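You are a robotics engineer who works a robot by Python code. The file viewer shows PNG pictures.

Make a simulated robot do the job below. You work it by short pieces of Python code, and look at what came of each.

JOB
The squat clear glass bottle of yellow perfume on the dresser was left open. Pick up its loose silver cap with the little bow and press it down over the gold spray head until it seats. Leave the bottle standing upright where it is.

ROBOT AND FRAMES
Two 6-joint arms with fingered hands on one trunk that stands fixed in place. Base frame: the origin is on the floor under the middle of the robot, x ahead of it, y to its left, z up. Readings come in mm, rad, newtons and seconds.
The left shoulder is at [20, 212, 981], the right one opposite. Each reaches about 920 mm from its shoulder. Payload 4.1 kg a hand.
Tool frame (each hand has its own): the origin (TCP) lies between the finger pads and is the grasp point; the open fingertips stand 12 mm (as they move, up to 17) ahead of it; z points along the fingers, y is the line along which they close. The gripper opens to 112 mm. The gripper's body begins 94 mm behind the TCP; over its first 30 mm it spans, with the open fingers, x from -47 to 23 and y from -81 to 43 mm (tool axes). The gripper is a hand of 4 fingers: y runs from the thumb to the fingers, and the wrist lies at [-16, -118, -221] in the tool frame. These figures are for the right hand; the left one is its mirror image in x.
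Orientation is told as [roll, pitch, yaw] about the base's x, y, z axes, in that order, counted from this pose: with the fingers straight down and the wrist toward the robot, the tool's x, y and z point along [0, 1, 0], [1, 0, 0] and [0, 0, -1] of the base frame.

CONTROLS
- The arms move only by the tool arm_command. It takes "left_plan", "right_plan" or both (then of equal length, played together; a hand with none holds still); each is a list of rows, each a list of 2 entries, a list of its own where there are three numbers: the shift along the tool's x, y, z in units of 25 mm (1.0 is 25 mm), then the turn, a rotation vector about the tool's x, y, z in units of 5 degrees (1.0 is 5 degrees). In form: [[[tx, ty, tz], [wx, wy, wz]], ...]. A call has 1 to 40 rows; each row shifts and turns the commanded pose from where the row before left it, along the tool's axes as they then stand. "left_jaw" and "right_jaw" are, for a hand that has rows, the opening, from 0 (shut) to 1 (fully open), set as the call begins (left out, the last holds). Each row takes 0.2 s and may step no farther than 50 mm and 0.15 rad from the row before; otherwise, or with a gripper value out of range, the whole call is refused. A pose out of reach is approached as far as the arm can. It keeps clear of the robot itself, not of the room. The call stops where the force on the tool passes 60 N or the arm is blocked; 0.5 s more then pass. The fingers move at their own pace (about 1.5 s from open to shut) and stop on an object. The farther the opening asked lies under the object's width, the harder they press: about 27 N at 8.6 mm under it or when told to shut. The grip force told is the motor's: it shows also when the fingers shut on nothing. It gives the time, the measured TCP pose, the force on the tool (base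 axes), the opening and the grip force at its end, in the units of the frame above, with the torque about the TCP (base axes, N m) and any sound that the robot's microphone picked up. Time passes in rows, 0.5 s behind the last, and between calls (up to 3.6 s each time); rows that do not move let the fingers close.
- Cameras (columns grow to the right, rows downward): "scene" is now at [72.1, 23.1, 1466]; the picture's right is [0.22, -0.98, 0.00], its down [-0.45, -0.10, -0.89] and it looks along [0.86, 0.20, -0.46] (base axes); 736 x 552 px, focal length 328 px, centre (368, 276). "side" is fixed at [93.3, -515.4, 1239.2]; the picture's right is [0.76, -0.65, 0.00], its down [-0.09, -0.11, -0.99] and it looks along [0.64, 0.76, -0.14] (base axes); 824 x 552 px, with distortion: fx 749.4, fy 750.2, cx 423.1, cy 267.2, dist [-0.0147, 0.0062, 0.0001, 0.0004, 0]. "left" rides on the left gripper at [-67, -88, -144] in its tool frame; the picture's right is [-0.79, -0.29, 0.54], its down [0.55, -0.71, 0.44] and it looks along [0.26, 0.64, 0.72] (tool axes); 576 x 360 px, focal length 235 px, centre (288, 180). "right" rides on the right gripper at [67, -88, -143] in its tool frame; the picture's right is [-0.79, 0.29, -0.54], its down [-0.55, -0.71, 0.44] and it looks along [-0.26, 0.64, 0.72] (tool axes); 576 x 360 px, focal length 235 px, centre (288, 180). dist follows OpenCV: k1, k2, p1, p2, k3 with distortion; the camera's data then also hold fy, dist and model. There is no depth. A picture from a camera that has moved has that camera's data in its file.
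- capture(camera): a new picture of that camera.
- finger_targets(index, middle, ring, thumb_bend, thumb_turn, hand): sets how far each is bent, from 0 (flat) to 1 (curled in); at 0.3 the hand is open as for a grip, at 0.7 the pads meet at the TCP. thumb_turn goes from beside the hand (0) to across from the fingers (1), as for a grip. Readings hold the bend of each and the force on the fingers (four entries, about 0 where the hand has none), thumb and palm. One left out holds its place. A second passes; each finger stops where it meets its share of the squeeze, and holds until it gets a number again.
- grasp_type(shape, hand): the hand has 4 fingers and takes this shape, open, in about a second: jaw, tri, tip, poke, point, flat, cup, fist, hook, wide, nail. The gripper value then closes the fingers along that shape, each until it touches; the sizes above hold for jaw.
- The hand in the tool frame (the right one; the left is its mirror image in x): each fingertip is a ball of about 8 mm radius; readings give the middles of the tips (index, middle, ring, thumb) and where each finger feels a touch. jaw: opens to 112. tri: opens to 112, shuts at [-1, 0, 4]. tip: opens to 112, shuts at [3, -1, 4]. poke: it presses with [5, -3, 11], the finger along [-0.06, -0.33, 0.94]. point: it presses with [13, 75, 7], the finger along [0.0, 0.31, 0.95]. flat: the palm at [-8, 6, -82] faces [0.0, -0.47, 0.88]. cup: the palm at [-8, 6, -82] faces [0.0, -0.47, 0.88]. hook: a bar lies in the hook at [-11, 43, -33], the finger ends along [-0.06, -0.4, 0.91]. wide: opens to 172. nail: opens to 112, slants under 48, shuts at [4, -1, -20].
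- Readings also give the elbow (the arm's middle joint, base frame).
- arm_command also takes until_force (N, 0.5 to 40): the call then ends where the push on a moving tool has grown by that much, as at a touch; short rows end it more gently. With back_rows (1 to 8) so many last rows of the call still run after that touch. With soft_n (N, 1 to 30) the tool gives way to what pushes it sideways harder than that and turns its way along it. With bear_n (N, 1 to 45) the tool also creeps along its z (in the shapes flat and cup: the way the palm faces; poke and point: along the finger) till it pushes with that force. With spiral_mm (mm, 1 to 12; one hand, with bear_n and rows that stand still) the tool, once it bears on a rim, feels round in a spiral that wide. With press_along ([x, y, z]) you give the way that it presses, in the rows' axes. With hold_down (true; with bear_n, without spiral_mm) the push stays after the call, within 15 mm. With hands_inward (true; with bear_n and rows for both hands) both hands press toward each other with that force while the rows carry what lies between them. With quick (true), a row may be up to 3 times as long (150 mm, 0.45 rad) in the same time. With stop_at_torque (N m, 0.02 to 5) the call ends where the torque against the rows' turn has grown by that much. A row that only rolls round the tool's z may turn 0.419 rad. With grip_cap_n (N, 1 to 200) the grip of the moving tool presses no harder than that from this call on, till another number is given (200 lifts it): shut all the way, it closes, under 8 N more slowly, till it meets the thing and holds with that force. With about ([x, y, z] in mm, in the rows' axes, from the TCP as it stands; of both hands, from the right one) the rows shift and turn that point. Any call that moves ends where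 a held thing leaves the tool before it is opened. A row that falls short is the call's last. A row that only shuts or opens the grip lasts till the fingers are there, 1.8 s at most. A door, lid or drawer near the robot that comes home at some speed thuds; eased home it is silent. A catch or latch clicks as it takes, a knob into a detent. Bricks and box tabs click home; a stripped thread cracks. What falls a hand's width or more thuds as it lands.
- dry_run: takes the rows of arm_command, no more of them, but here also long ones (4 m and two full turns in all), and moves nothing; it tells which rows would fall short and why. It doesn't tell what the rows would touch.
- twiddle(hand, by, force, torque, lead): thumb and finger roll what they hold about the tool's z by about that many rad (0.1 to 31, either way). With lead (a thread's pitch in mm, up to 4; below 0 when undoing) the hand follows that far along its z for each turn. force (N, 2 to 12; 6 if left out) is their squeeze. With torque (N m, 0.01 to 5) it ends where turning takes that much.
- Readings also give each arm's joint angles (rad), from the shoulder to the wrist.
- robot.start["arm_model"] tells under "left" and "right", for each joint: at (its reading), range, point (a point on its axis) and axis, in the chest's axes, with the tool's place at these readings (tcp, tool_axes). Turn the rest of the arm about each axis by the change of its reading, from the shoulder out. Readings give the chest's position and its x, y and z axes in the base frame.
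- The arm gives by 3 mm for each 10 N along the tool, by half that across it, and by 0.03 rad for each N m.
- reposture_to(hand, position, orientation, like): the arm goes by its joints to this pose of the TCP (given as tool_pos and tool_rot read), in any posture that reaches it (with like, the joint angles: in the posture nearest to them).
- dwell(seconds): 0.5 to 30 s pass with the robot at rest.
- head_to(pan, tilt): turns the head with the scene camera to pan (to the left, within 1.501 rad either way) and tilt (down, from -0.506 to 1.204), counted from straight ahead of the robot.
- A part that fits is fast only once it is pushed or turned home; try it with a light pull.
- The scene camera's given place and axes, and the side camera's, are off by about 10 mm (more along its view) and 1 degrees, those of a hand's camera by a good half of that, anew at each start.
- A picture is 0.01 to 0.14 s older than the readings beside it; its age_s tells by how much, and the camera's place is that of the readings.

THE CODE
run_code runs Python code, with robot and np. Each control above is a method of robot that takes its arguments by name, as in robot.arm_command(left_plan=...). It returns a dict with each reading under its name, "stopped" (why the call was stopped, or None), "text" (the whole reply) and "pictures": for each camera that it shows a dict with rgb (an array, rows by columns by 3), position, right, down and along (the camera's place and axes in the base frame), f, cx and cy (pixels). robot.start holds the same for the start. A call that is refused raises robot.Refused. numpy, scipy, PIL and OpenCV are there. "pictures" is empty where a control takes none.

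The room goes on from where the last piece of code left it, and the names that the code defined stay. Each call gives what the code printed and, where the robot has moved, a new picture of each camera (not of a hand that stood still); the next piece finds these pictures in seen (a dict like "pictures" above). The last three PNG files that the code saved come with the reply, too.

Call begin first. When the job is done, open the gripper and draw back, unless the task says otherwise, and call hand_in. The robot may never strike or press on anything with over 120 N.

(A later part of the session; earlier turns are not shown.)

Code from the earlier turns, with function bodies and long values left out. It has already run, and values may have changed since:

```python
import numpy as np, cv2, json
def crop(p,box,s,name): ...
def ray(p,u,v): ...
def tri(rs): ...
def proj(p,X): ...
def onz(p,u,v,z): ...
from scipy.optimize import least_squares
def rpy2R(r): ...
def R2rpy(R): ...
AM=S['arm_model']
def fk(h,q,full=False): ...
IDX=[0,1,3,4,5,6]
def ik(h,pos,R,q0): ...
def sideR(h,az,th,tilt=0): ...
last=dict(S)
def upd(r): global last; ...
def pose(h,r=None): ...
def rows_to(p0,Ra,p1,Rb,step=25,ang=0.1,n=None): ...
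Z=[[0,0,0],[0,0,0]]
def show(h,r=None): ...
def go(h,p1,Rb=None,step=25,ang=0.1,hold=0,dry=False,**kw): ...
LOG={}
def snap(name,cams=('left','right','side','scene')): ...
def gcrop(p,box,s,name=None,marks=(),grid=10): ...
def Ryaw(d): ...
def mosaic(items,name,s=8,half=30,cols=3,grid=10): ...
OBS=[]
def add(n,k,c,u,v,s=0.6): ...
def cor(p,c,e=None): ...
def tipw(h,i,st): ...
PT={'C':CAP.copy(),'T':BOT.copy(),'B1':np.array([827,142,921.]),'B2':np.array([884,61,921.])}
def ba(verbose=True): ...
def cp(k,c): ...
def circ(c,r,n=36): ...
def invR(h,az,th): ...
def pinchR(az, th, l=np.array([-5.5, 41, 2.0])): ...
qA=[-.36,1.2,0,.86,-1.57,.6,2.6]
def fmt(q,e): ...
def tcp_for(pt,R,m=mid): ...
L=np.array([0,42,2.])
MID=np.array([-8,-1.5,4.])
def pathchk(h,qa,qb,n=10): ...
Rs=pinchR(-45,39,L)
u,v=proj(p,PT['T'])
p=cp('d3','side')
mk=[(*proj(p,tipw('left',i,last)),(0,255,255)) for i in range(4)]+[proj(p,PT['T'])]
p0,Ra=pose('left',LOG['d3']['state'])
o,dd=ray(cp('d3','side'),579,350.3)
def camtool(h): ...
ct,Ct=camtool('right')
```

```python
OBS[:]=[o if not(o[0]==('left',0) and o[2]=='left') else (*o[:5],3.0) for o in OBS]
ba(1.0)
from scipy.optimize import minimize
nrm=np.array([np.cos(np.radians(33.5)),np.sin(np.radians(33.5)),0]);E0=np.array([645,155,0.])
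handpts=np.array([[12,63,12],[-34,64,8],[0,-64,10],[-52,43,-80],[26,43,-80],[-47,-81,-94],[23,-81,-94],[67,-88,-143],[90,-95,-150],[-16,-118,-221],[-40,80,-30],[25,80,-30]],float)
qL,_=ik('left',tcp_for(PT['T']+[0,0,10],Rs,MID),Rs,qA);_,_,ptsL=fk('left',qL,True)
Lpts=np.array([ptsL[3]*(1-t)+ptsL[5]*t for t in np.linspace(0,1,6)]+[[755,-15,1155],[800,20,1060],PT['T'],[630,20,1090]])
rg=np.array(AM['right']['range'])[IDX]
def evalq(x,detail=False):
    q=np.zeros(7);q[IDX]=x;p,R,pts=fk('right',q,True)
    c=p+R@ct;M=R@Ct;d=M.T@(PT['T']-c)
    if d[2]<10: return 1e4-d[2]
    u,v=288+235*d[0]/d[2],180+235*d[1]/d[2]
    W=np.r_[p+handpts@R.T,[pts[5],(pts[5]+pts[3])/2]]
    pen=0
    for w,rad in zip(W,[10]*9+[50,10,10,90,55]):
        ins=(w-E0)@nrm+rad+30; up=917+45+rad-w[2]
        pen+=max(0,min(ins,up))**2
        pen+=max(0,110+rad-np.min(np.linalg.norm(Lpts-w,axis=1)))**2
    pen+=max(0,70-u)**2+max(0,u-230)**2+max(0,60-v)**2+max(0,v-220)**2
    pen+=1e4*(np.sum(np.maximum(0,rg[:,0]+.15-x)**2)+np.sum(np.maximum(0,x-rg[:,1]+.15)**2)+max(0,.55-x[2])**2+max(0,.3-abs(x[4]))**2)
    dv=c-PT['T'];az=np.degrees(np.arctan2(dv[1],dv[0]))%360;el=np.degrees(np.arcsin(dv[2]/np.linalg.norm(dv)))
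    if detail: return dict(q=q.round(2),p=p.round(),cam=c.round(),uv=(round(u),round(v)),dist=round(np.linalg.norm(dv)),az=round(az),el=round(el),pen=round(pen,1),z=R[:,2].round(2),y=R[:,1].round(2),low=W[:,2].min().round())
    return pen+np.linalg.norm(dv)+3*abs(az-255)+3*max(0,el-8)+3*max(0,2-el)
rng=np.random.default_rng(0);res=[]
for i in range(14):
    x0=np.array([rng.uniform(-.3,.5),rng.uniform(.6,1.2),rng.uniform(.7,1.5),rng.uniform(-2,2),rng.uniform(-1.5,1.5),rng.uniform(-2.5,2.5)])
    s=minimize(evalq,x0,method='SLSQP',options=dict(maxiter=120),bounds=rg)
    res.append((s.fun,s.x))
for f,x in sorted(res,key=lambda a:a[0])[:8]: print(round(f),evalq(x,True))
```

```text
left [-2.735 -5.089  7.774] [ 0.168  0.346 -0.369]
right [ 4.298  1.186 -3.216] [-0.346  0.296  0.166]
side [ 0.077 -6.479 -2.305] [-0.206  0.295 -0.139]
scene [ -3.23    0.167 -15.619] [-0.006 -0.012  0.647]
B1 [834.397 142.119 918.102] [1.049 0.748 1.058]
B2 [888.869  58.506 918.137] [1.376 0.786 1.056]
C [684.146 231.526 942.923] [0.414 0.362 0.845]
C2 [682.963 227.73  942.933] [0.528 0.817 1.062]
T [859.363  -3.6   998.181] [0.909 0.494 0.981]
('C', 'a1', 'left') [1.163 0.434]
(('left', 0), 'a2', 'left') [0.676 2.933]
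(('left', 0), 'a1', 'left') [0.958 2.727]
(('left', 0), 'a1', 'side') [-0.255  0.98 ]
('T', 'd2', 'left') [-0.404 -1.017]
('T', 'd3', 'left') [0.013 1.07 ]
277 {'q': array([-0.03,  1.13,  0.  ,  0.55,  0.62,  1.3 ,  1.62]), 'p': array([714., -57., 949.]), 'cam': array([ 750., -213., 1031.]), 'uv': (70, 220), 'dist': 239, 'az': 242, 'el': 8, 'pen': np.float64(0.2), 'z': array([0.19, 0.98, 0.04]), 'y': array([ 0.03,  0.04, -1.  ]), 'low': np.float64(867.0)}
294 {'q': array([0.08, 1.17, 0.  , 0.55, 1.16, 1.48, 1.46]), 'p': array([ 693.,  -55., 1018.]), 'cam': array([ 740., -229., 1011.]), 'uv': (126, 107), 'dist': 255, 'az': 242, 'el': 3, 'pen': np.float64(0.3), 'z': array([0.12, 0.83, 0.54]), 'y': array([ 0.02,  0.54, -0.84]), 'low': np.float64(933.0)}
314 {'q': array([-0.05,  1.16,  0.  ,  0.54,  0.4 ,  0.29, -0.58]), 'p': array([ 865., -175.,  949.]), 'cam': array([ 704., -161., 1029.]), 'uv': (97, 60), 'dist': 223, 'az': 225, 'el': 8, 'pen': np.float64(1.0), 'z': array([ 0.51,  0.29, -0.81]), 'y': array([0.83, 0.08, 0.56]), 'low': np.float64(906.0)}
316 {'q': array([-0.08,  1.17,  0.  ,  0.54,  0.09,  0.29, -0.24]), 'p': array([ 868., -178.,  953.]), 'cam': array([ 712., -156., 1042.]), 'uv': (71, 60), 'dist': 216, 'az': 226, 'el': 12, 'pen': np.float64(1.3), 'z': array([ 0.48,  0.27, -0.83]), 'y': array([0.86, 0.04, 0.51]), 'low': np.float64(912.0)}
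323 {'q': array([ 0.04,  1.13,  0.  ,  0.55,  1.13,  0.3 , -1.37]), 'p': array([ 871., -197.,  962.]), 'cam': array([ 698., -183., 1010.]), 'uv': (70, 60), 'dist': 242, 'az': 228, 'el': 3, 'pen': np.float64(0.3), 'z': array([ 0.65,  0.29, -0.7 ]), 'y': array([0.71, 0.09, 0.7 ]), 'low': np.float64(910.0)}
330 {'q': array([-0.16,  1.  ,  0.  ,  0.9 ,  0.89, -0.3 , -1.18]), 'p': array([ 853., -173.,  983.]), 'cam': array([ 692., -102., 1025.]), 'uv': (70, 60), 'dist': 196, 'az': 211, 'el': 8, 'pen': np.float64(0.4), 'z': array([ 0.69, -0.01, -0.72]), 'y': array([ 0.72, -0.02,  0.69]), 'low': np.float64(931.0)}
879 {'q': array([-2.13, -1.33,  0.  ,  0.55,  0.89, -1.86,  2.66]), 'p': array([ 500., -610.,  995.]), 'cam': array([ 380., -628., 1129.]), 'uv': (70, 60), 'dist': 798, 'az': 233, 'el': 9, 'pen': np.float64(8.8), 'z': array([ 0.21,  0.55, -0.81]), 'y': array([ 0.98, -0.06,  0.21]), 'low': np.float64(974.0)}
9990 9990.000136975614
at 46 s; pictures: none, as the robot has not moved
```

```python
Rs=pinchR(-45,40,L)
go('left',tcp_for([815,25,1060],Rs,MID),Rs,step=15)
for pt in ([780,50,1090],[760,60,1110],[740,60,1120]):
    print(pt,fmt(*ik('left',tcp_for(pt,Rs,MID),Rs,qA)))
qF=[-.05,.55,0,1.7,.8,-.35,.25]
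Rp=pinchR(-42,40,L)
for pt in ([683,228,937],[670,240,980],[670,230,1030],[690,170,1070],[720,110,1090]):
    print('F',pt,fmt(*ik('left',tcp_for(pt,Rp,MID),Rp,qF)))
qa,_=ik('left',tcp_for([780,50,1090],Rs,MID),Rs,qA)
qb,_=ik('left',tcp_for([670,230,1030],Rp,MID),Rp,qF)
pathchk('left',qa,qb)
```

```text
t 47.8 stop None pos [809.3, 32.5, 1055.2] rot [-0.873, -0.033, 0.83] F [-0.2, -0.7, 0.0] M [-0.01, 0.0, 0.01] w 52.8 g 0.2
   q [-0.347, 0.92, 0.0, 1.196, -1.576, 0.515, 2.548] tips [[-8.3, 32.8, 5.1], [10.5, -24.6, -49.5], [27.2, -27.7, -55.6], [-8.1, -35.1, 4.1]] ff [0.1, 0.0, 0.1, 0.1, 0.0, 0.0]
[780, 50, 1090] [-0.34  0.76  1.37 -1.62  0.5   2.59] ok
[760, 60, 1110] [-0.35  0.69  1.45 -1.6   0.51  2.58] ok
[740, 60, 1120] [-0.37  0.63  1.53 -1.63  0.52  2.62] ok
F [683, 228, 937] [-0.06  0.6   1.71  0.87 -0.4   0.01] ok
F [670, 240, 980] [-0.04  0.49  1.68  1.14 -0.31 -0.29] ok
F [670, 230, 1030] [-0.03  0.43  1.6   1.64 -0.27 -0.82] ok
F [690, 170, 1070] [-0.15  0.47  1.46  1.88 -0.4  -1.03] ok
F [720, 110, 1090] [-0.25  0.58  1.27  2.   -0.52 -1.11] ok
0.0 [ 775.   57. 1086.] z [ 0.57 -0.51 -0.64] wrist [ 560.   90. 1212.]
0.1 [ 758.   77. 1059.] z [ 0.45 -0.57 -0.69] wrist [ 563.  130. 1209.]
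0.2 [ 740.   89. 1043.] z [ 0.35 -0.64 -0.69] wrist [ 561.  168. 1201.]
0.3 [ 725.   98. 1036.] z [ 0.29 -0.7  -0.65] wrist [ 553.  201. 1189.]
0.4 [ 714.  108. 1038.] z [ 0.29 -0.75 -0.59] wrist [ 540.  227. 1175.]
0.5 [ 708.  122. 1043.] z [ 0.33 -0.77 -0.54] wrist [ 524.  246. 1161.]
0.6 [ 705.  142. 1048.] z [ 0.41 -0.76 -0.5 ] wrist [ 507.  258. 1150.]
0.7 [ 701.  166. 1050.] z [ 0.5  -0.71 -0.49] wrist [ 489.  264. 1142.]
0.8 [ 695.  192. 1047.] z [ 0.58 -0.64 -0.51] wrist [ 472.  264. 1140.]
0.9 [ 683.  217. 1039.] z [ 0.61 -0.55 -0.56] wrist [ 459.  262. 1143.]
1.0 [ 665.  236. 1026.] z [ 0.6  -0.48 -0.64] wrist [ 448.  259. 1152.]
at 48 s; pictures: scene, left, side
```

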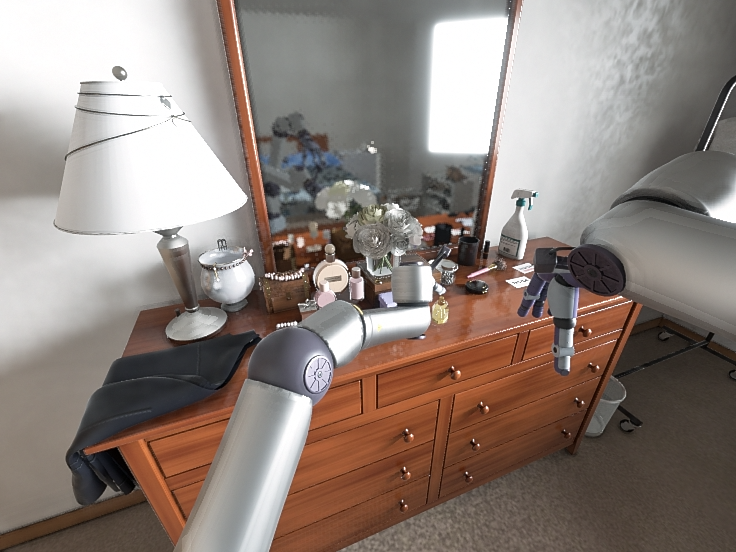

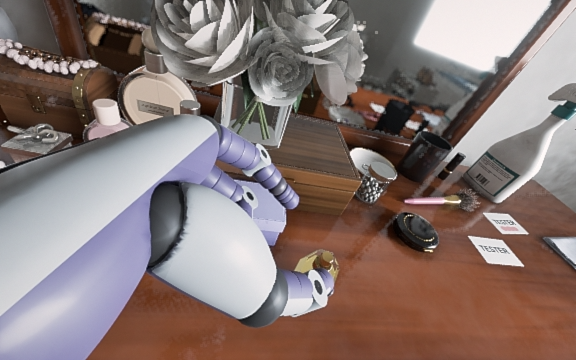

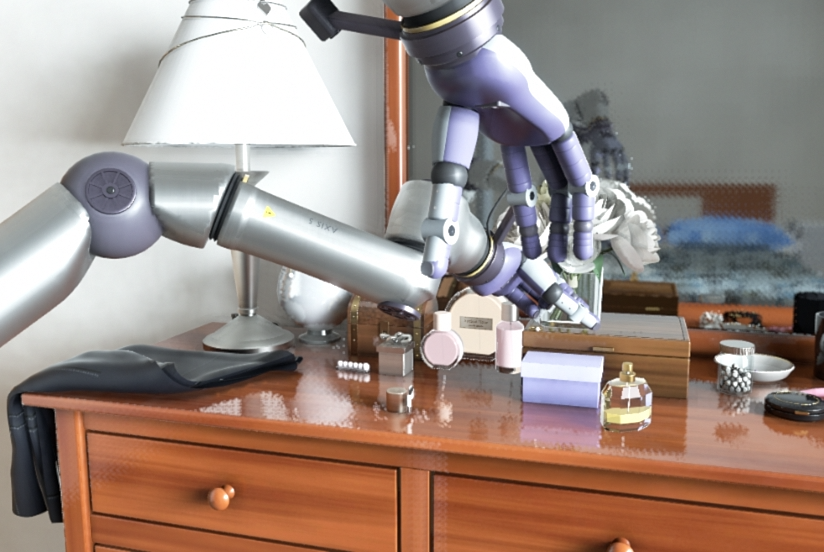

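```python
PA=tcp_for([775,55,1095],Rs,MID)
go('left',PA,Rs,step=15);qA_real=list(last['left_joint angles'])
PB=tcp_for([668,232,1045],Rp,MID);qb,_=ik('left',PB,Rp,qF);print(qb)
r=upd(robot.reposture_to(hand='left',position=PB.tolist(),orientation=R2rpy(Rp).tolist(),like=qb.tolist()));show('left')
snap('e1');
```

```text
t 49.2 stop None pos [771.5, 61.3, 1090.0] rot [-0.874, -0.033, 0.82] F [-0.4, -0.1, 0.9] M [0.01, 0.0, -0.01] w 52.8 g 0.1
   q [-0.335, 0.742, 0.0, 1.401, -1.635, 0.499, 2.604] tips [[-8.3, 32.8, 5.1], [10.5, -24.6, -49.5], [27.2, -27.7, -55.6], [-8.1, -35.1, 4.1]] ff [0.0, 0.1, 0.0, 0.0, 0.0, 0.1]
[-0.014  0.402  0.     1.582  1.775 -0.266 -0.964]
t 54.0 stop None pos [662.5, 238.8, 1042.2] rot [-0.879, -0.029, 0.875] F [0.0, -0.6, 0.0] M [0.02, 0.0, -0.03] w 52.8 g 0.1
   q [-0.017, 0.403, 0.0, 1.587, 1.742, -0.267, -0.927] tips [[-8.3, 32.8, 5.1], [10.5, -24.6, -49.5], [27.2, -27.7, -55.6], [-8.1, -35.1, 4.1]] ff [0.0, 0.0, 0.0, 0.1, 0.0, 0.0]
at 54 s; pictures: scene, left, side
```

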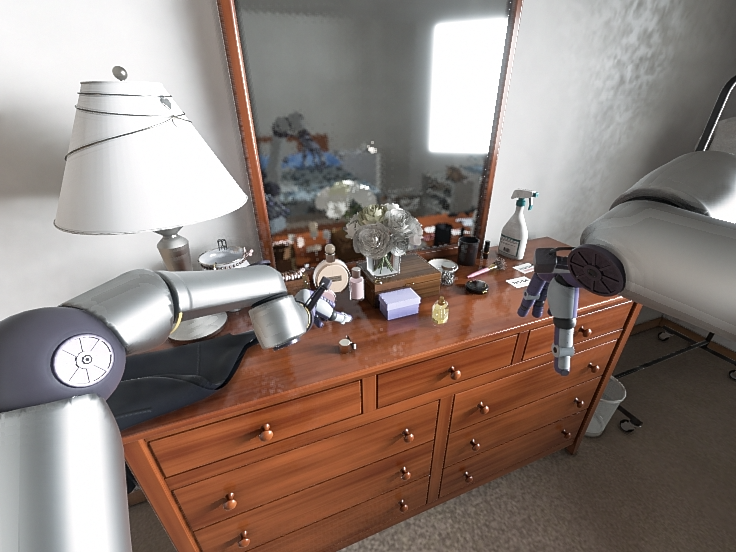

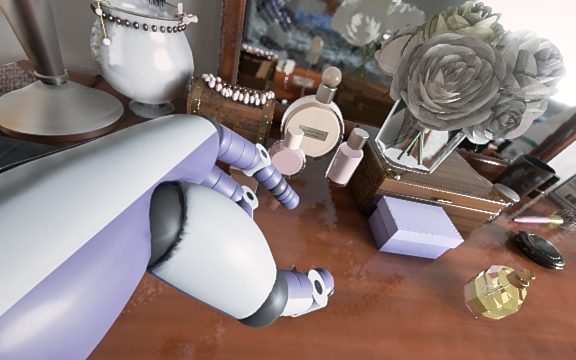

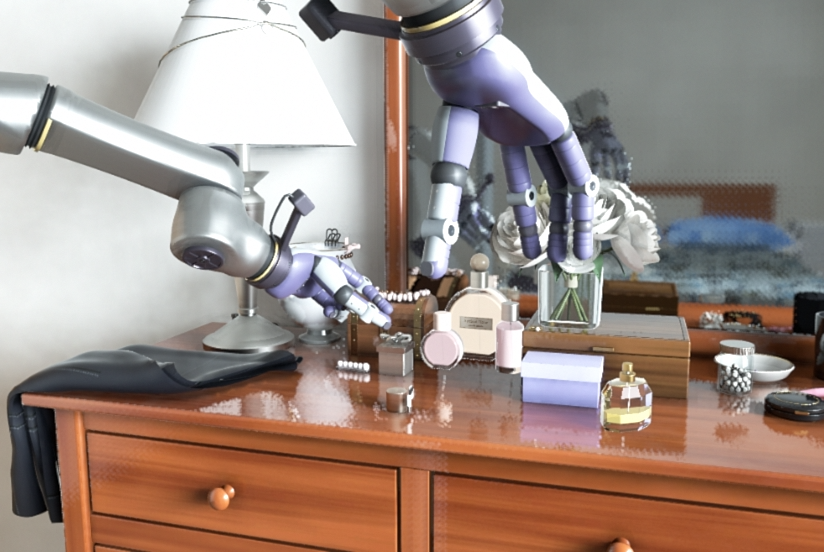

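```python
a=onz(cp('c1','left'),324.5,219.7,944.3);b=onz(cp('c1','left'),337.5,270,944.3)
print(a,b,np.degrees(np.arctan2(*(a-b)[[1,0]]))-90,(a+b)/2-PT['C2'])
Rp=pinchR(-45,40,L)
c2=PT['C2'].copy();G=c2-[0,0,5.5]
hd=np.array([np.cos(np.radians(-45)),np.sin(np.radians(-45)),0])
go('left',tcp_for(G-12*hd+[0,0,20],Rp,MID),Rp,dry=True)
go('left',tcp_for(G-12*hd+[0,0,20],Rp,MID),Rp,step=12,hold=1,until_force=5)
d=snap('e2')
def look(k,cc,box=None,extra=()):
    st=LOG[k]['state']
    p=cp(k,'left');u,v=proj(p,cc)
    mk=[proj(p,X) for X in circ(cc,13)+circ(cc-[0,0,26],13)+list(extra)]+[(*proj(p,tipw('left',i,st)),(0,255,255)) for i in (0,3)]
    gcrop(p,(u-50,v-50,u+50,v+65),9,'a.png',mk)
    p=cp(k,'side');u,v=proj(p,cc)
    mk=[proj(p,X) for X in circ(cc,13,18)+circ(cc-[0,0,26],13,18)+list(extra)]+[(*proj(p,tipw('left',i,st)),(0,255,255)) for i in range(4)]
    gcrop(p,box or (u-85,v-50,u+45,v+45),9,'b.png',mk)
look('e2',c2)
```

```text
[710.779 230.2   944.3  ] [680.276 201.995 944.3  ] -47.24174330474876 [ 12.564 -11.632   1.367]
every row is in reach
left fingertips at the last pose, as now bent (base frame): [[699.0, 261.0, 958.0], [619.0, 256.0, 976.0], [606.0, 263.0, 968.0], [652.0, 212.0, 956.0]]
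t 57.9 stop None pos [668.7, 241.1, 954.1] rot [-0.869, -0.028, 0.818] F [1.0, -0.4, 1.5] M [0.01, -0.02, 0.02] w 52.8 g 0.1
   q [-0.028, 0.538, 0.0, 1.707, 0.899, -0.291, -0.079] tips [[-8.3, 32.8, 5.1], [10.5, -24.6, -49.5], [27.2, -27.7, -55.6], [-8.1, -35.1, 4.1]] ff [0.0, 0.0, 0.0, 0.0, 0.0, 0.0]
at 58 s; pictures: scene, left, side, a.png, b.png
```

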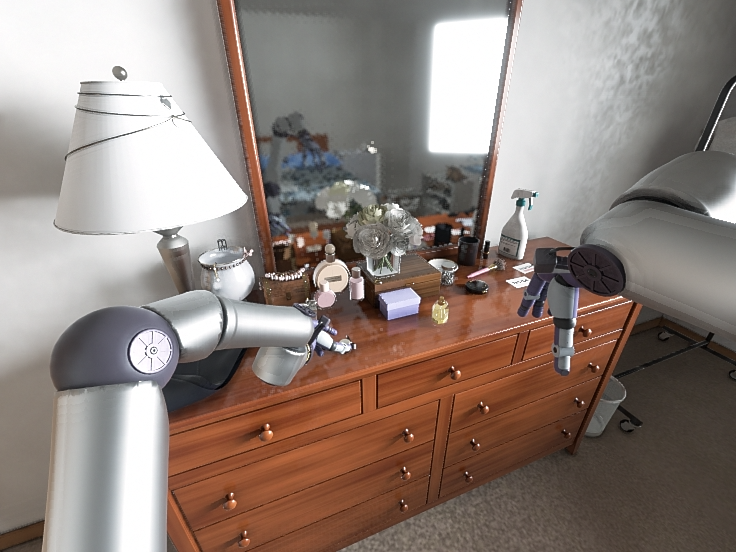

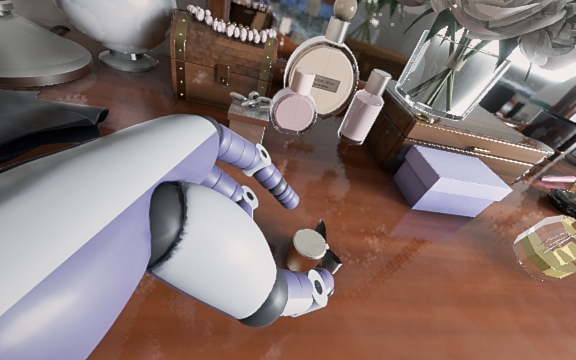

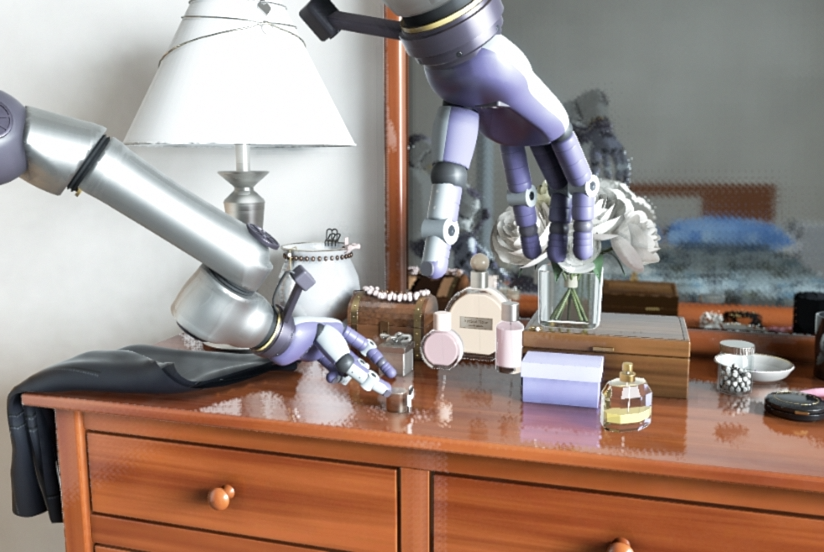

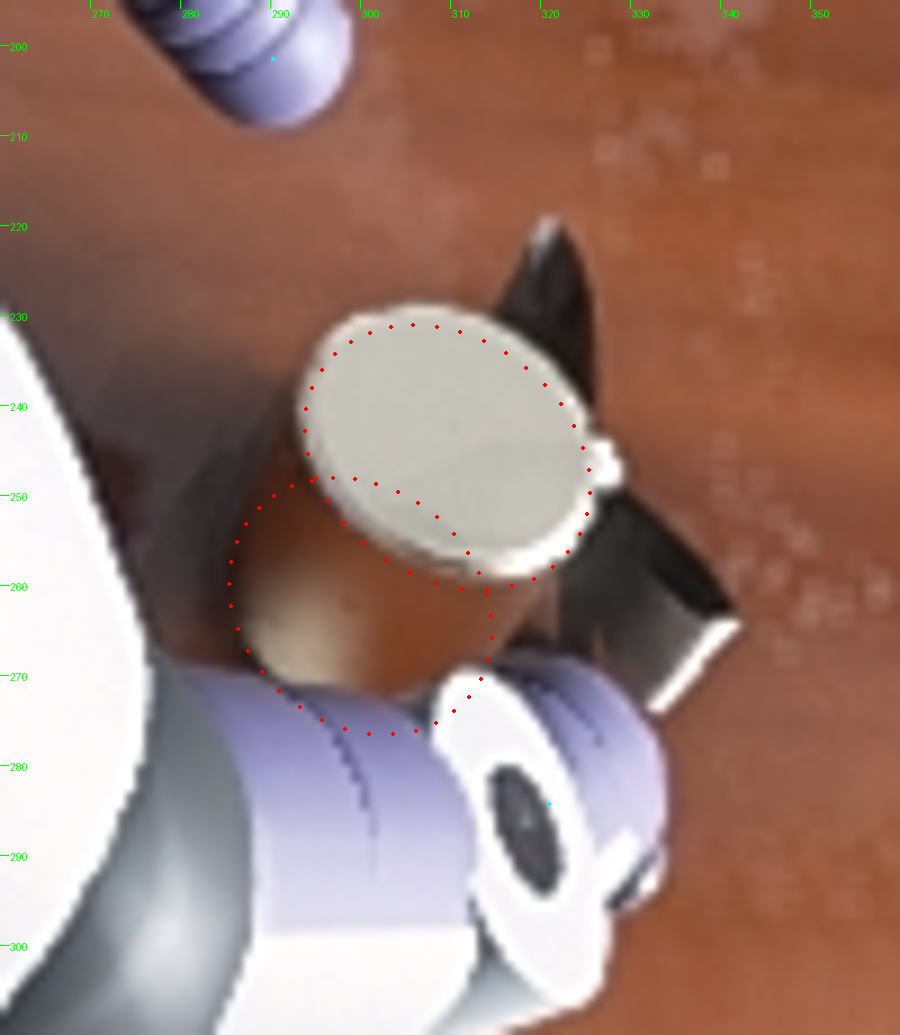

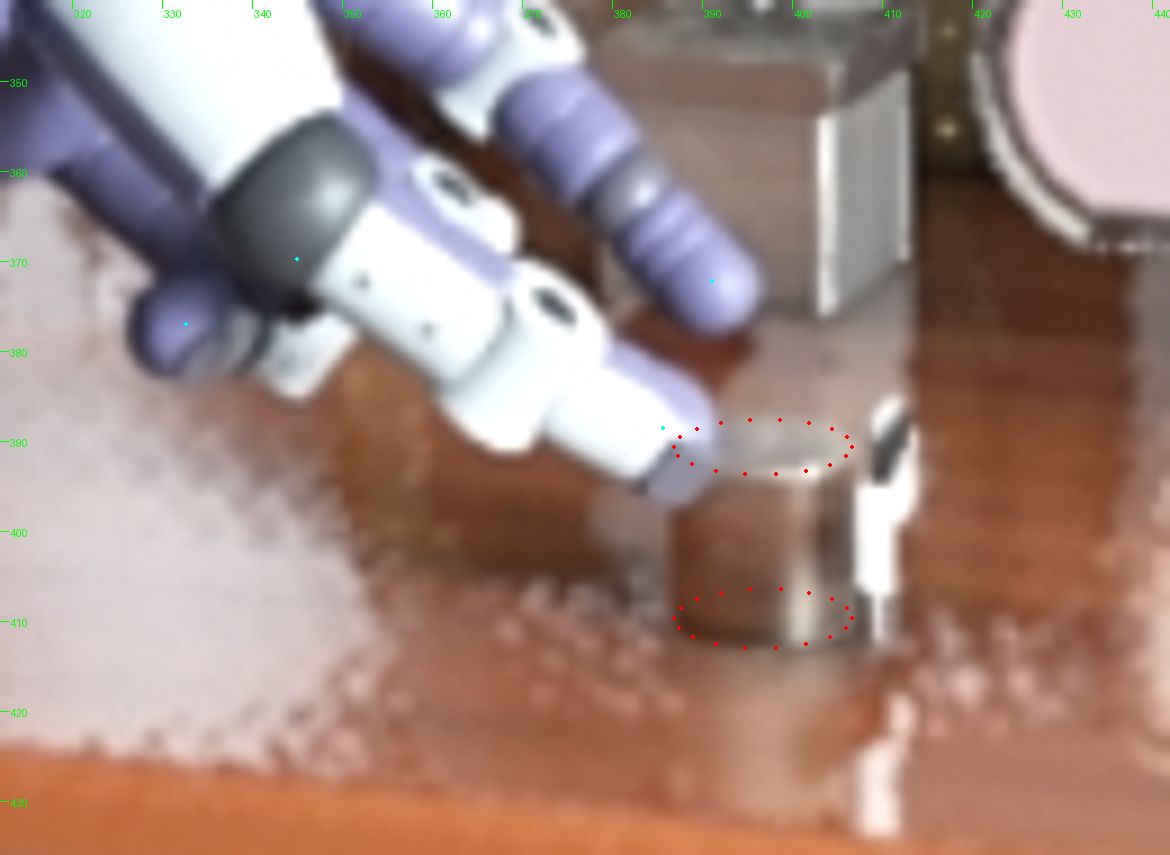

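```python
add('C2','e2','left',309.5,243.8)
add(('left',0),'e2','side',390.7,372.3,0.8);add(('left',3),'e2','side',385,389,1.0)
ba(1.2)
c2=PT['C2'].copy();G=c2-[0,0,6.0]
go('left',tcp_for(G+[0,0,8],Rp,MID),Rp,step=4,until_force=3)
go('left',tcp_for(G,Rp,MID),Rp,step=2,until_force=2,hold=1)
d=snap('e3');look('e3',c2)
print(G,tipw('left',0,last),tipw('left',3,last),(tipw('left',0,last)+tipw('left',3,last))/2)
```

```text
left [-2.794 -5.032  7.852] [ 0.179  0.348 -0.368]
right [ 4.276  1.14  -3.166] [-0.344  0.291  0.172]
side [-0.001 -6.482 -1.717] [-0.206  0.307 -0.124]
scene [ -3.217   0.14  -15.471] [-0.005 -0.014  0.656]
B1 [834.364 142.173 918.149] [1.039 0.742 1.037]
B2 [888.855  58.561 918.183] [1.367 0.778 1.035]
C [684.15  231.538 943.023] [0.41  0.358 0.801]
C2 [683.197 228.12  943.044] [0.533 0.578 0.637]
T [859.318  -3.548 998.212] [0.9   0.481 0.973]
('C', 'a1', 'left') [1.167 0.455]
(('left', 0), 'a2', 'left') [0.735 2.916]
(('left', 0), 'a1', 'left') [1.022 2.712]
t 59.3 stop None pos [679.5, 237.2, 941.3] rot [-0.873, -0.036, 0.822] F [0.1, 0.1, 0.2] M [0.03, 0.01, -0.03] w 52.8 g 0.0
   q [-0.04, 0.583, 0.0, 1.7, 0.822, -0.335, 0.012] tips [[-8.3, 32.8, 5.1], [10.5, -24.6, -49.5], [27.2, -27.7, -55.6], [-8.1, -35.1, 4.1]] ff [0.0, 0.0, 0.0, 0.0, 0.0, 0.0]
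t 60.6 stop None pos [676.4, 235.1, 932.9] rot [-0.869, -0.027, 0.825] F [1.2, -0.6, 0.6] M [0.0, 0.01, -0.03] w 52.8 g 0.1
   q [-0.042, 0.593, 0.0, 1.712, 0.803, -0.347, 0.04] tips [[-8.3, 32.8, 5.1], [10.5, -24.6, -49.5], [27.2, -27.7, -55.6], [-8.1, -35.1, 4.1]] ff [0.1, 0.0, 0.1, 0.1, 0.0, 0.1]
[683.197 228.12  937.044] [705.39  252.845 936.83 ] [658.668 203.584 935.49 ] [682.029 228.214 936.16 ]
at 61 s; pictures: scene, left, side, a.png, b.png
```

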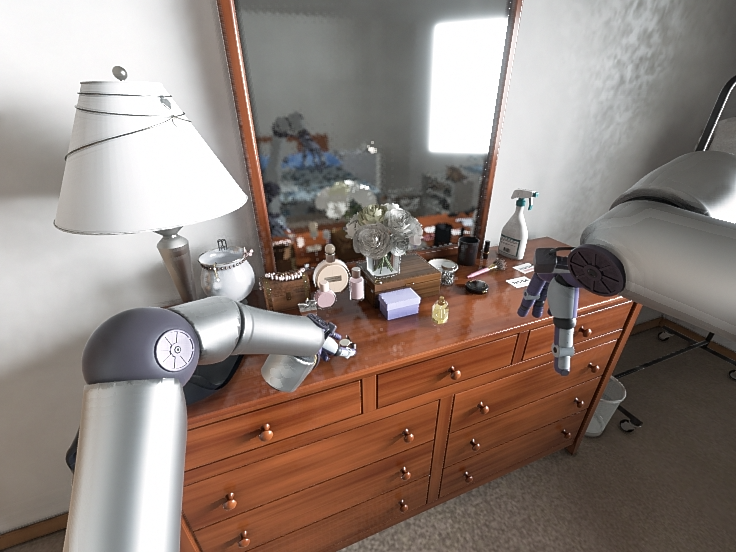

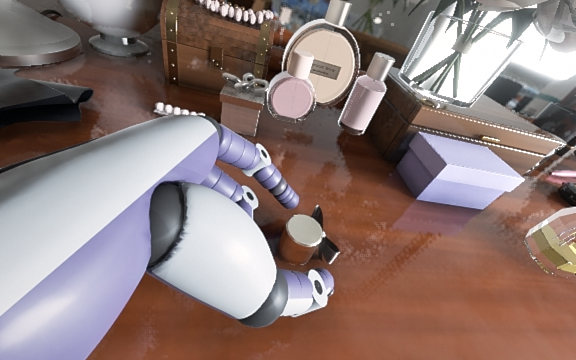

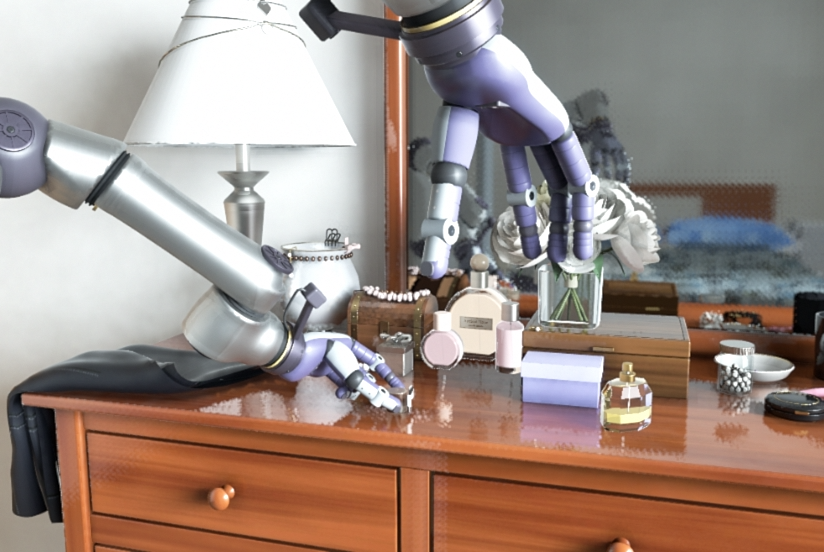

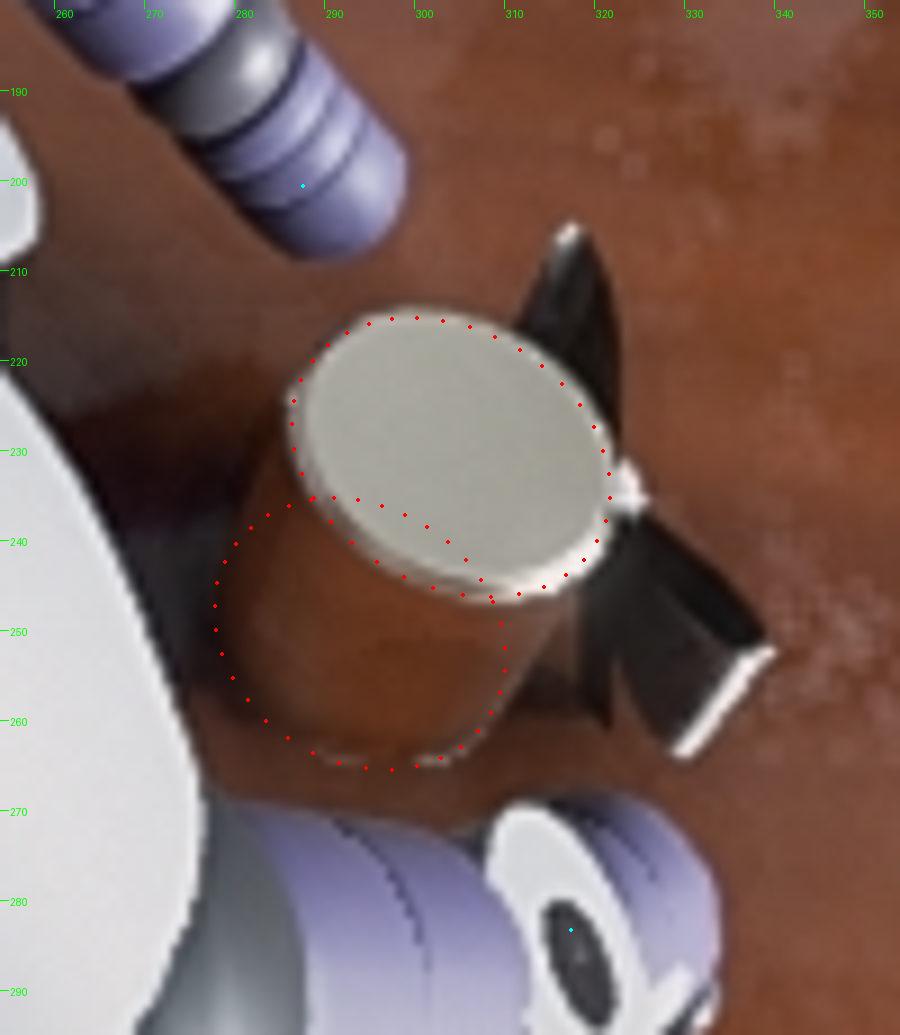

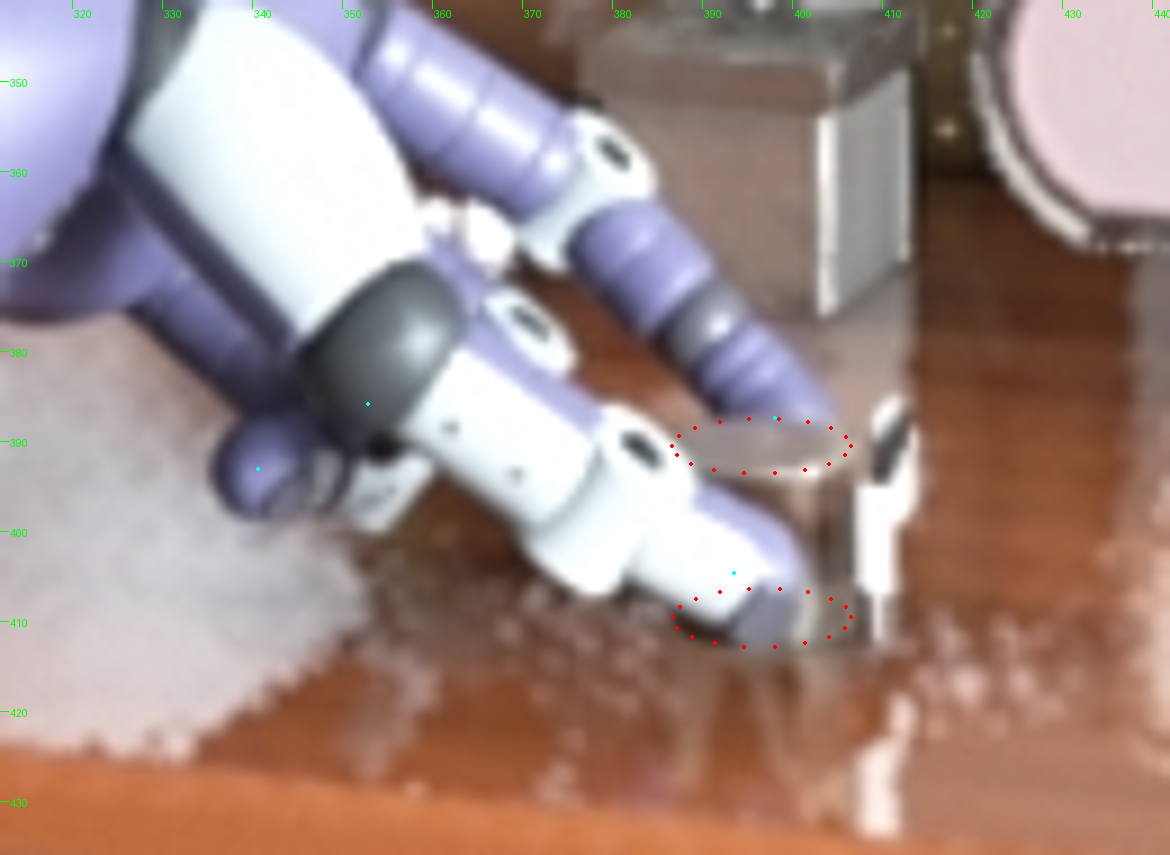

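```python
r=upd(robot.finger_targets(index=0.6,thumb_bend=0.59,hand='left'));show('left');print(r['left_bend'])
r=upd(robot.finger_targets(index=0.75,thumb_bend=0.75,hand='left'));show('left');print(r['left_bend'])
r=upd(robot.dwell(seconds=1));show('left')
d=snap('e4');look('e4',c2)
print(tipw('left',0,last),tipw('left',3,last))
```

```text
t 61.8 stop None pos [676.5, 235.1, 933.2] rot [-0.869, -0.027, 0.825] F [0.4, 0.0, -0.7] M [0.02, 0.03, 0.03] w 31.6 g 0.1
   q [-0.042, 0.593, 0.0, 1.712, 0.803, -0.347, 0.038] tips [[-7.9, 21.5, 4.5], [10.5, -24.6, -49.5], [27.2, -27.7, -55.6], [-7.6, -25.0, 3.7]] ff [0.0, 0.0, 0.0, 0.1, 0.0, 0.1]
[0.6, 1.0, 1.0, 0.59, 0.97]
t 62.8 stop None pos [676.5, 235.1, 933.1] rot [-0.868, -0.027, 0.825] F [-0.7, 0.2, -0.1] M [0.0, -0.01, 0.01] w 23.8 g 5.7
   q [-0.042, 0.593, 0.0, 1.712, 0.805, -0.347, 0.038] tips [[-8.1, 21.7, 4.7], [10.5, -24.6, -49.5], [27.2, -27.7, -55.6], [-8.2, -17.8, 4.1]] ff [5.0, 0.0, 0.0, 0.1, 5.3, 0.0]
    left_touch: [[-9.1, 16.2, 6.4], -, -, [-6.6, -11.6, 2.2]]
[0.6, 1.0, 1.0, 0.64, 0.98]
t 63.8 stop None pos [676.5, 235.1, 933.1] rot [-0.868, -0.027, 0.825] F [-0.1, -0.2, -0.6] M [-0.02, -0.02, 0.0] w 23.8 g 5.0
   q [-0.042, 0.593, 0.0, 1.712, 0.805, -0.347, 0.038] tips [[-8.1, 21.7, 4.7], [10.5, -24.6, -49.5], [27.2, -27.7, -55.6], [-8.2, -17.8, 4.1]] ff [5.0, 0.1, 0.0, 0.0, 5.2, 0.0]
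    left_touch: [[-8.6, 15.6, 6.5], -, -, [-7.3, -11.4, 3.4]]
[697.642 244.985 936.827] [670.551 216.239 936.225]
at 64 s; pictures: scene, left, side, a.png, b.png
```

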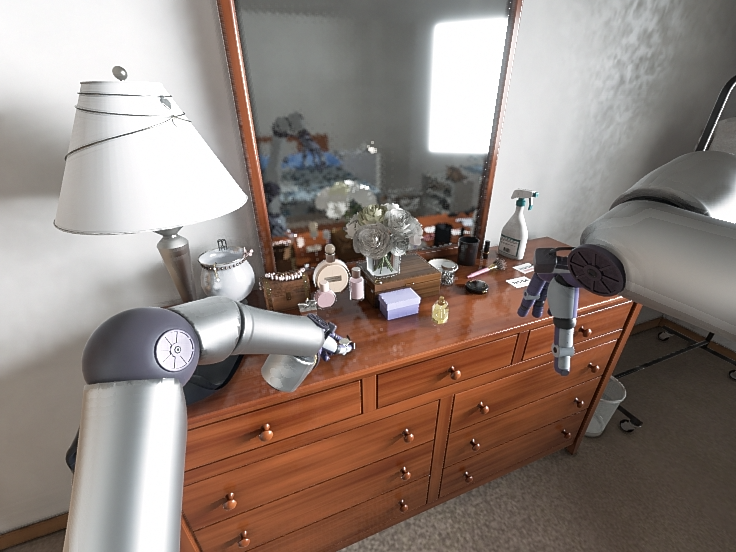

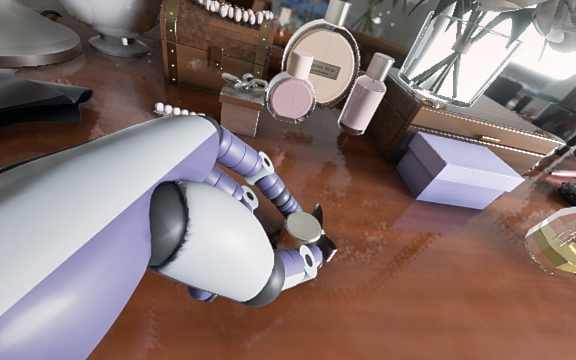

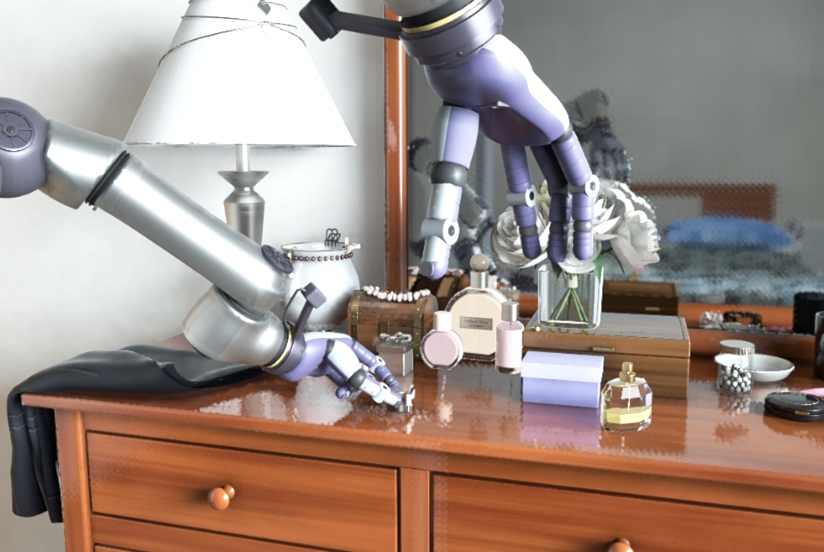

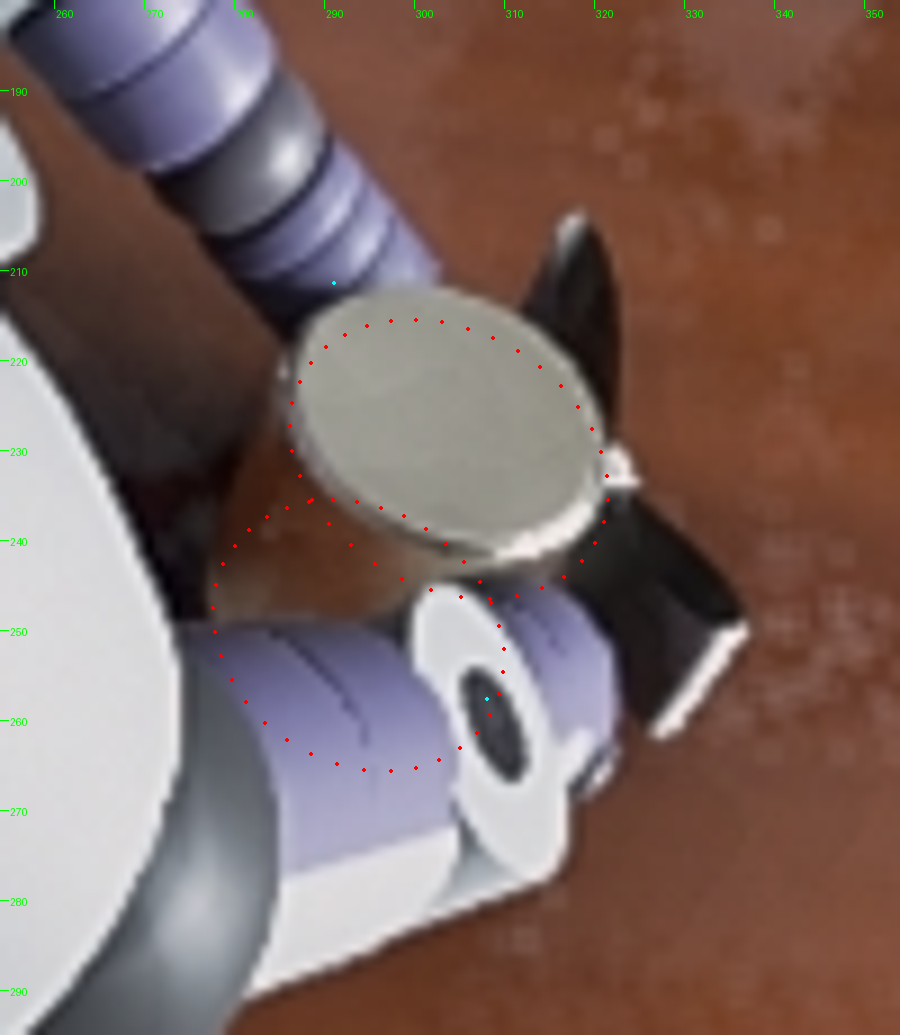

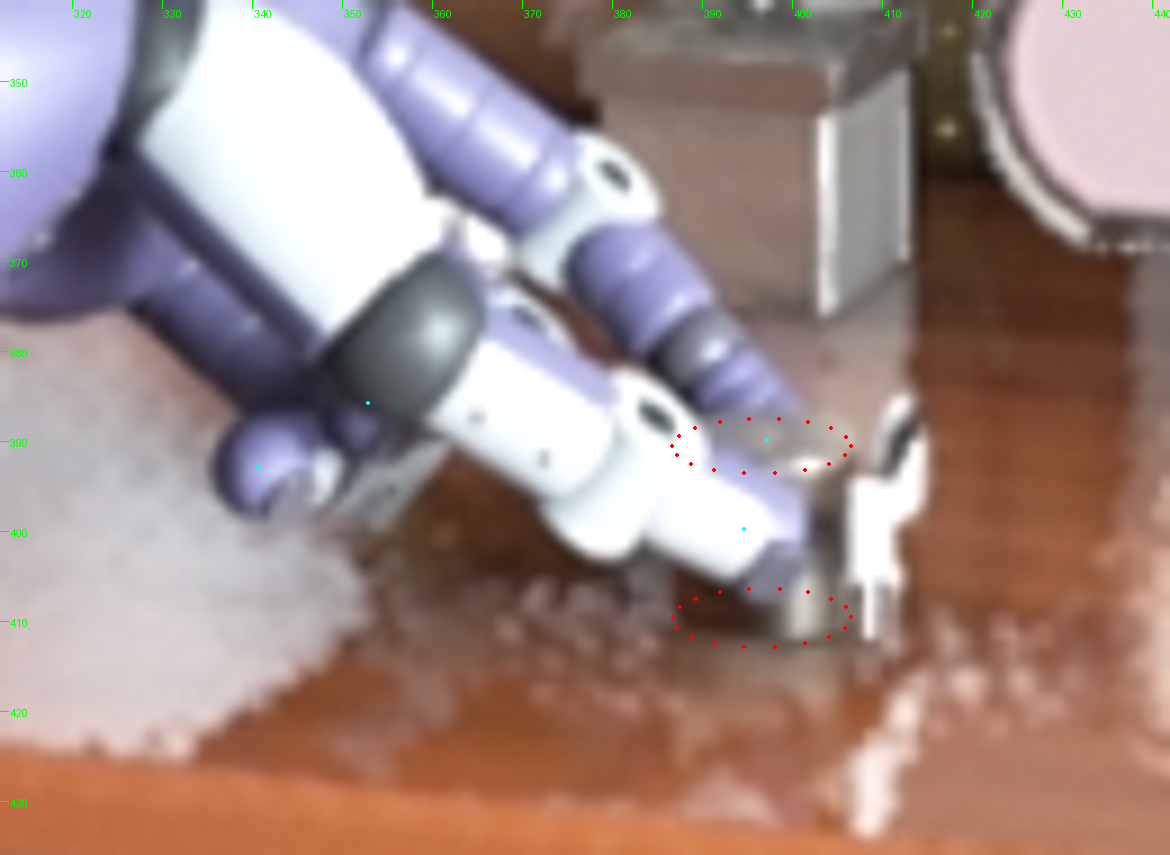

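```python
from scipy.ndimage import map_coordinates, gaussian_filter
def topedge(k,cc,nrm=np.array([0,0,1.]),r=12.4,span=4.0,n=72):
    p=cp(k,'left');im=p['rgb'].astype(float)
    ch=im[...,2]  # blue: the top face is bright, wood and bow are dark
    e1=np.cross(nrm,[0,1,0]);e1/=np.linalg.norm(e1);e2=np.cross(nrm,e1)
    c0=proj(p,cc);out=[]
    for a in np.linspace(0,2*np.pi,n,endpoint=False):
        q=proj(p,cc+r*(np.cos(a)*e1+np.sin(a)*e2));dv=(q-c0)/np.linalg.norm(q-c0)
        t=np.arange(-span,span,.1);pts=q+t[:,None]*dv
        val=map_coordinates(ch,[pts[:,1]-.5,pts[:,0]-.5],order=3)
        g=np.gradient(val);i=np.argmin(g)
        out.append((*pts[i],-g[i]*10))
    return np.array(out)
def fitcirc(k,E,cc,fixr=None):
    p=cp(k,'left')
    def f(x):
        c=cc+[x[0],x[1],0];n=np.array([x[2],x[3],1]);n/=np.linalg.norm(n);res=[]
        for u,v in E[:,:2]:
            o,d=ray(p,u,v);X=o+d*((c-o)@n)/(d@n);res.append(np.linalg.norm(X-c)-x[4])
        return res
    s=least_squares(f,[0,0,0,0,12.5],loss='cauchy',f_scale=.2)
    return cc+[s.x[0],s.x[1],0],np.degrees(s.x[2:4]),s.x[4]
items=[]
for k,cc in (('e2',c2),('e3',c2),('e4',c2+[1.5,1.5,0])):
    E=topedge(k,cc);E=E[E[:,2]>25];print(k,len(E),fitcirc(k,E,cc))
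    items.append((LOG[k]['left'],proj(cp(k,'left'),cc)+[5,8],[e[:2] for e in E]))
mosaic(items[1:],'a.png',s=10,half=35,cols=2)
```

```text
e2 72 (array([684.548, 228.278, 943.044]), array([0.122, 1.09 ]), np.float64(13.765273894516566))
e3 72 (array([683.024, 227.38 , 943.044]), array([-469.13 ,  -10.401]), np.float64(13.17998895323554))
e4 67 (array([686.597, 229.43 , 943.044]), array([ 0.941, -2.358]), np.float64(13.223696678560708))
at 64 s; pictures: a.png
```

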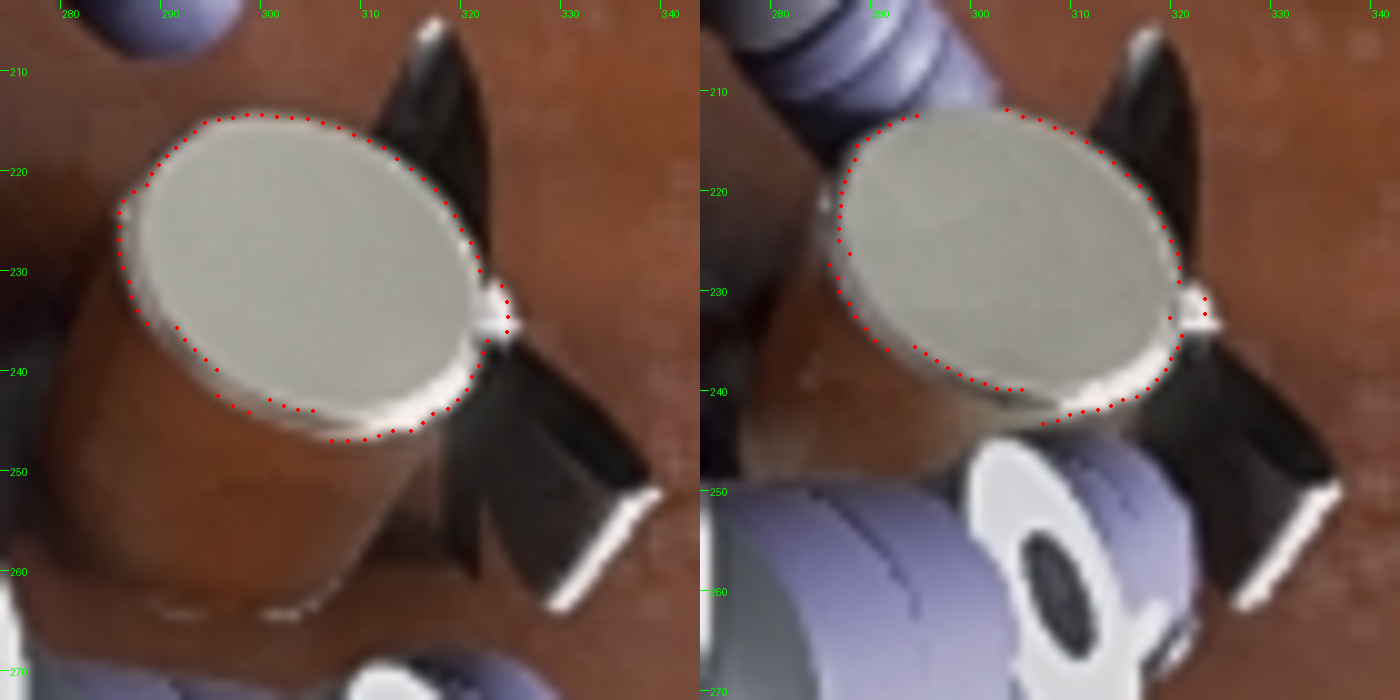

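```python
r=upd(robot.arm_command(left_plan=[Z]*3,grip_cap_n=18));show('left');print(r['left_bend'],r['left_shape'])
r=upd(robot.finger_targets(index=0.75,thumb_bend=0.75,hand='left'));show('left');print(r['left_bend'])
snap('e5')
p0,Ra=pose('left')
go('left',p0+[0,0,30],Ra,step=5,hold=2)
d=snap('e6')
p1,_=pose('left')
look('e6',c2+[2,2,0]+(p1-p0))
```

```text
t 64.6 stop None pos [676.5, 235.1, 933.1] rot [-0.868, -0.027, 0.825] F [0.4, -0.2, -0.3] M [0.02, 0.01, 0.0] w 23.7 g 5.0
   q [-0.042, 0.593, 0.0, 1.712, 0.805, -0.347, 0.038] tips [[-8.1, 21.7, 4.7], [10.5, -24.6, -49.5], [27.2, -27.7, -55.6], [-12.6, -18.1, 3.2]] ff [4.7, 0.0, 0.1, 0.0, 5.1, 0.0]
    left_touch: [[-9.9, 14.9, 5.3], -, -, [-11.3, -11.2, 3.5]]
[0.61, 1.0, 1.0, 0.63, 0.96] fingers
t 65.5 stop None pos [676.5, 235.2, 933.3] rot [-0.869, -0.028, 0.825] F [0.6, 0.1, 0.9] M [-0.01, -0.02, 0.01] w 23.6 g 5.7
   q [-0.044, 0.593, 0.0, 1.712, 0.803, -0.347, 0.038] tips [[-7.6, 22.3, 5.3], [10.5, -24.6, -49.5], [27.2, -27.7, -55.6], [-14.4, -15.1, 4.0]] ff [5.7, 0.1, 0.0, 0.0, 5.9, 0.0]
    left_touch: [[-10.7, 17.7, 6.8], -, -, [-11.9, -8.4, 4.4]]
[0.58, 1.0, 1.0, 0.67, 0.95]
t 67.2 stop None pos [676.4, 234.3, 964.7] rot [-0.869, -0.027, 0.825] F [0.8, 0.1, -0.1] M [0.02, -0.01, 0.02] w 22.2 g 5.6
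   q [-0.037, 0.545, 0.0, 1.642, 1.093, -0.274, -0.269] tips [[-7.8, 21.0, 5.9], [10.5, -24.6, -49.5], [27.2, -27.7, -55.6], [-17.2, -15.8, 3.3]] ff [5.5, 0.1, 0.1, 0.0, 5.5, 0.1]
    left_touch: [[-10.2, 16.7, 6.2], -, -, [-15.8, -8.0, 4.9]]
at 67 s; pictures: scene, left, side, a.png, b.png
```

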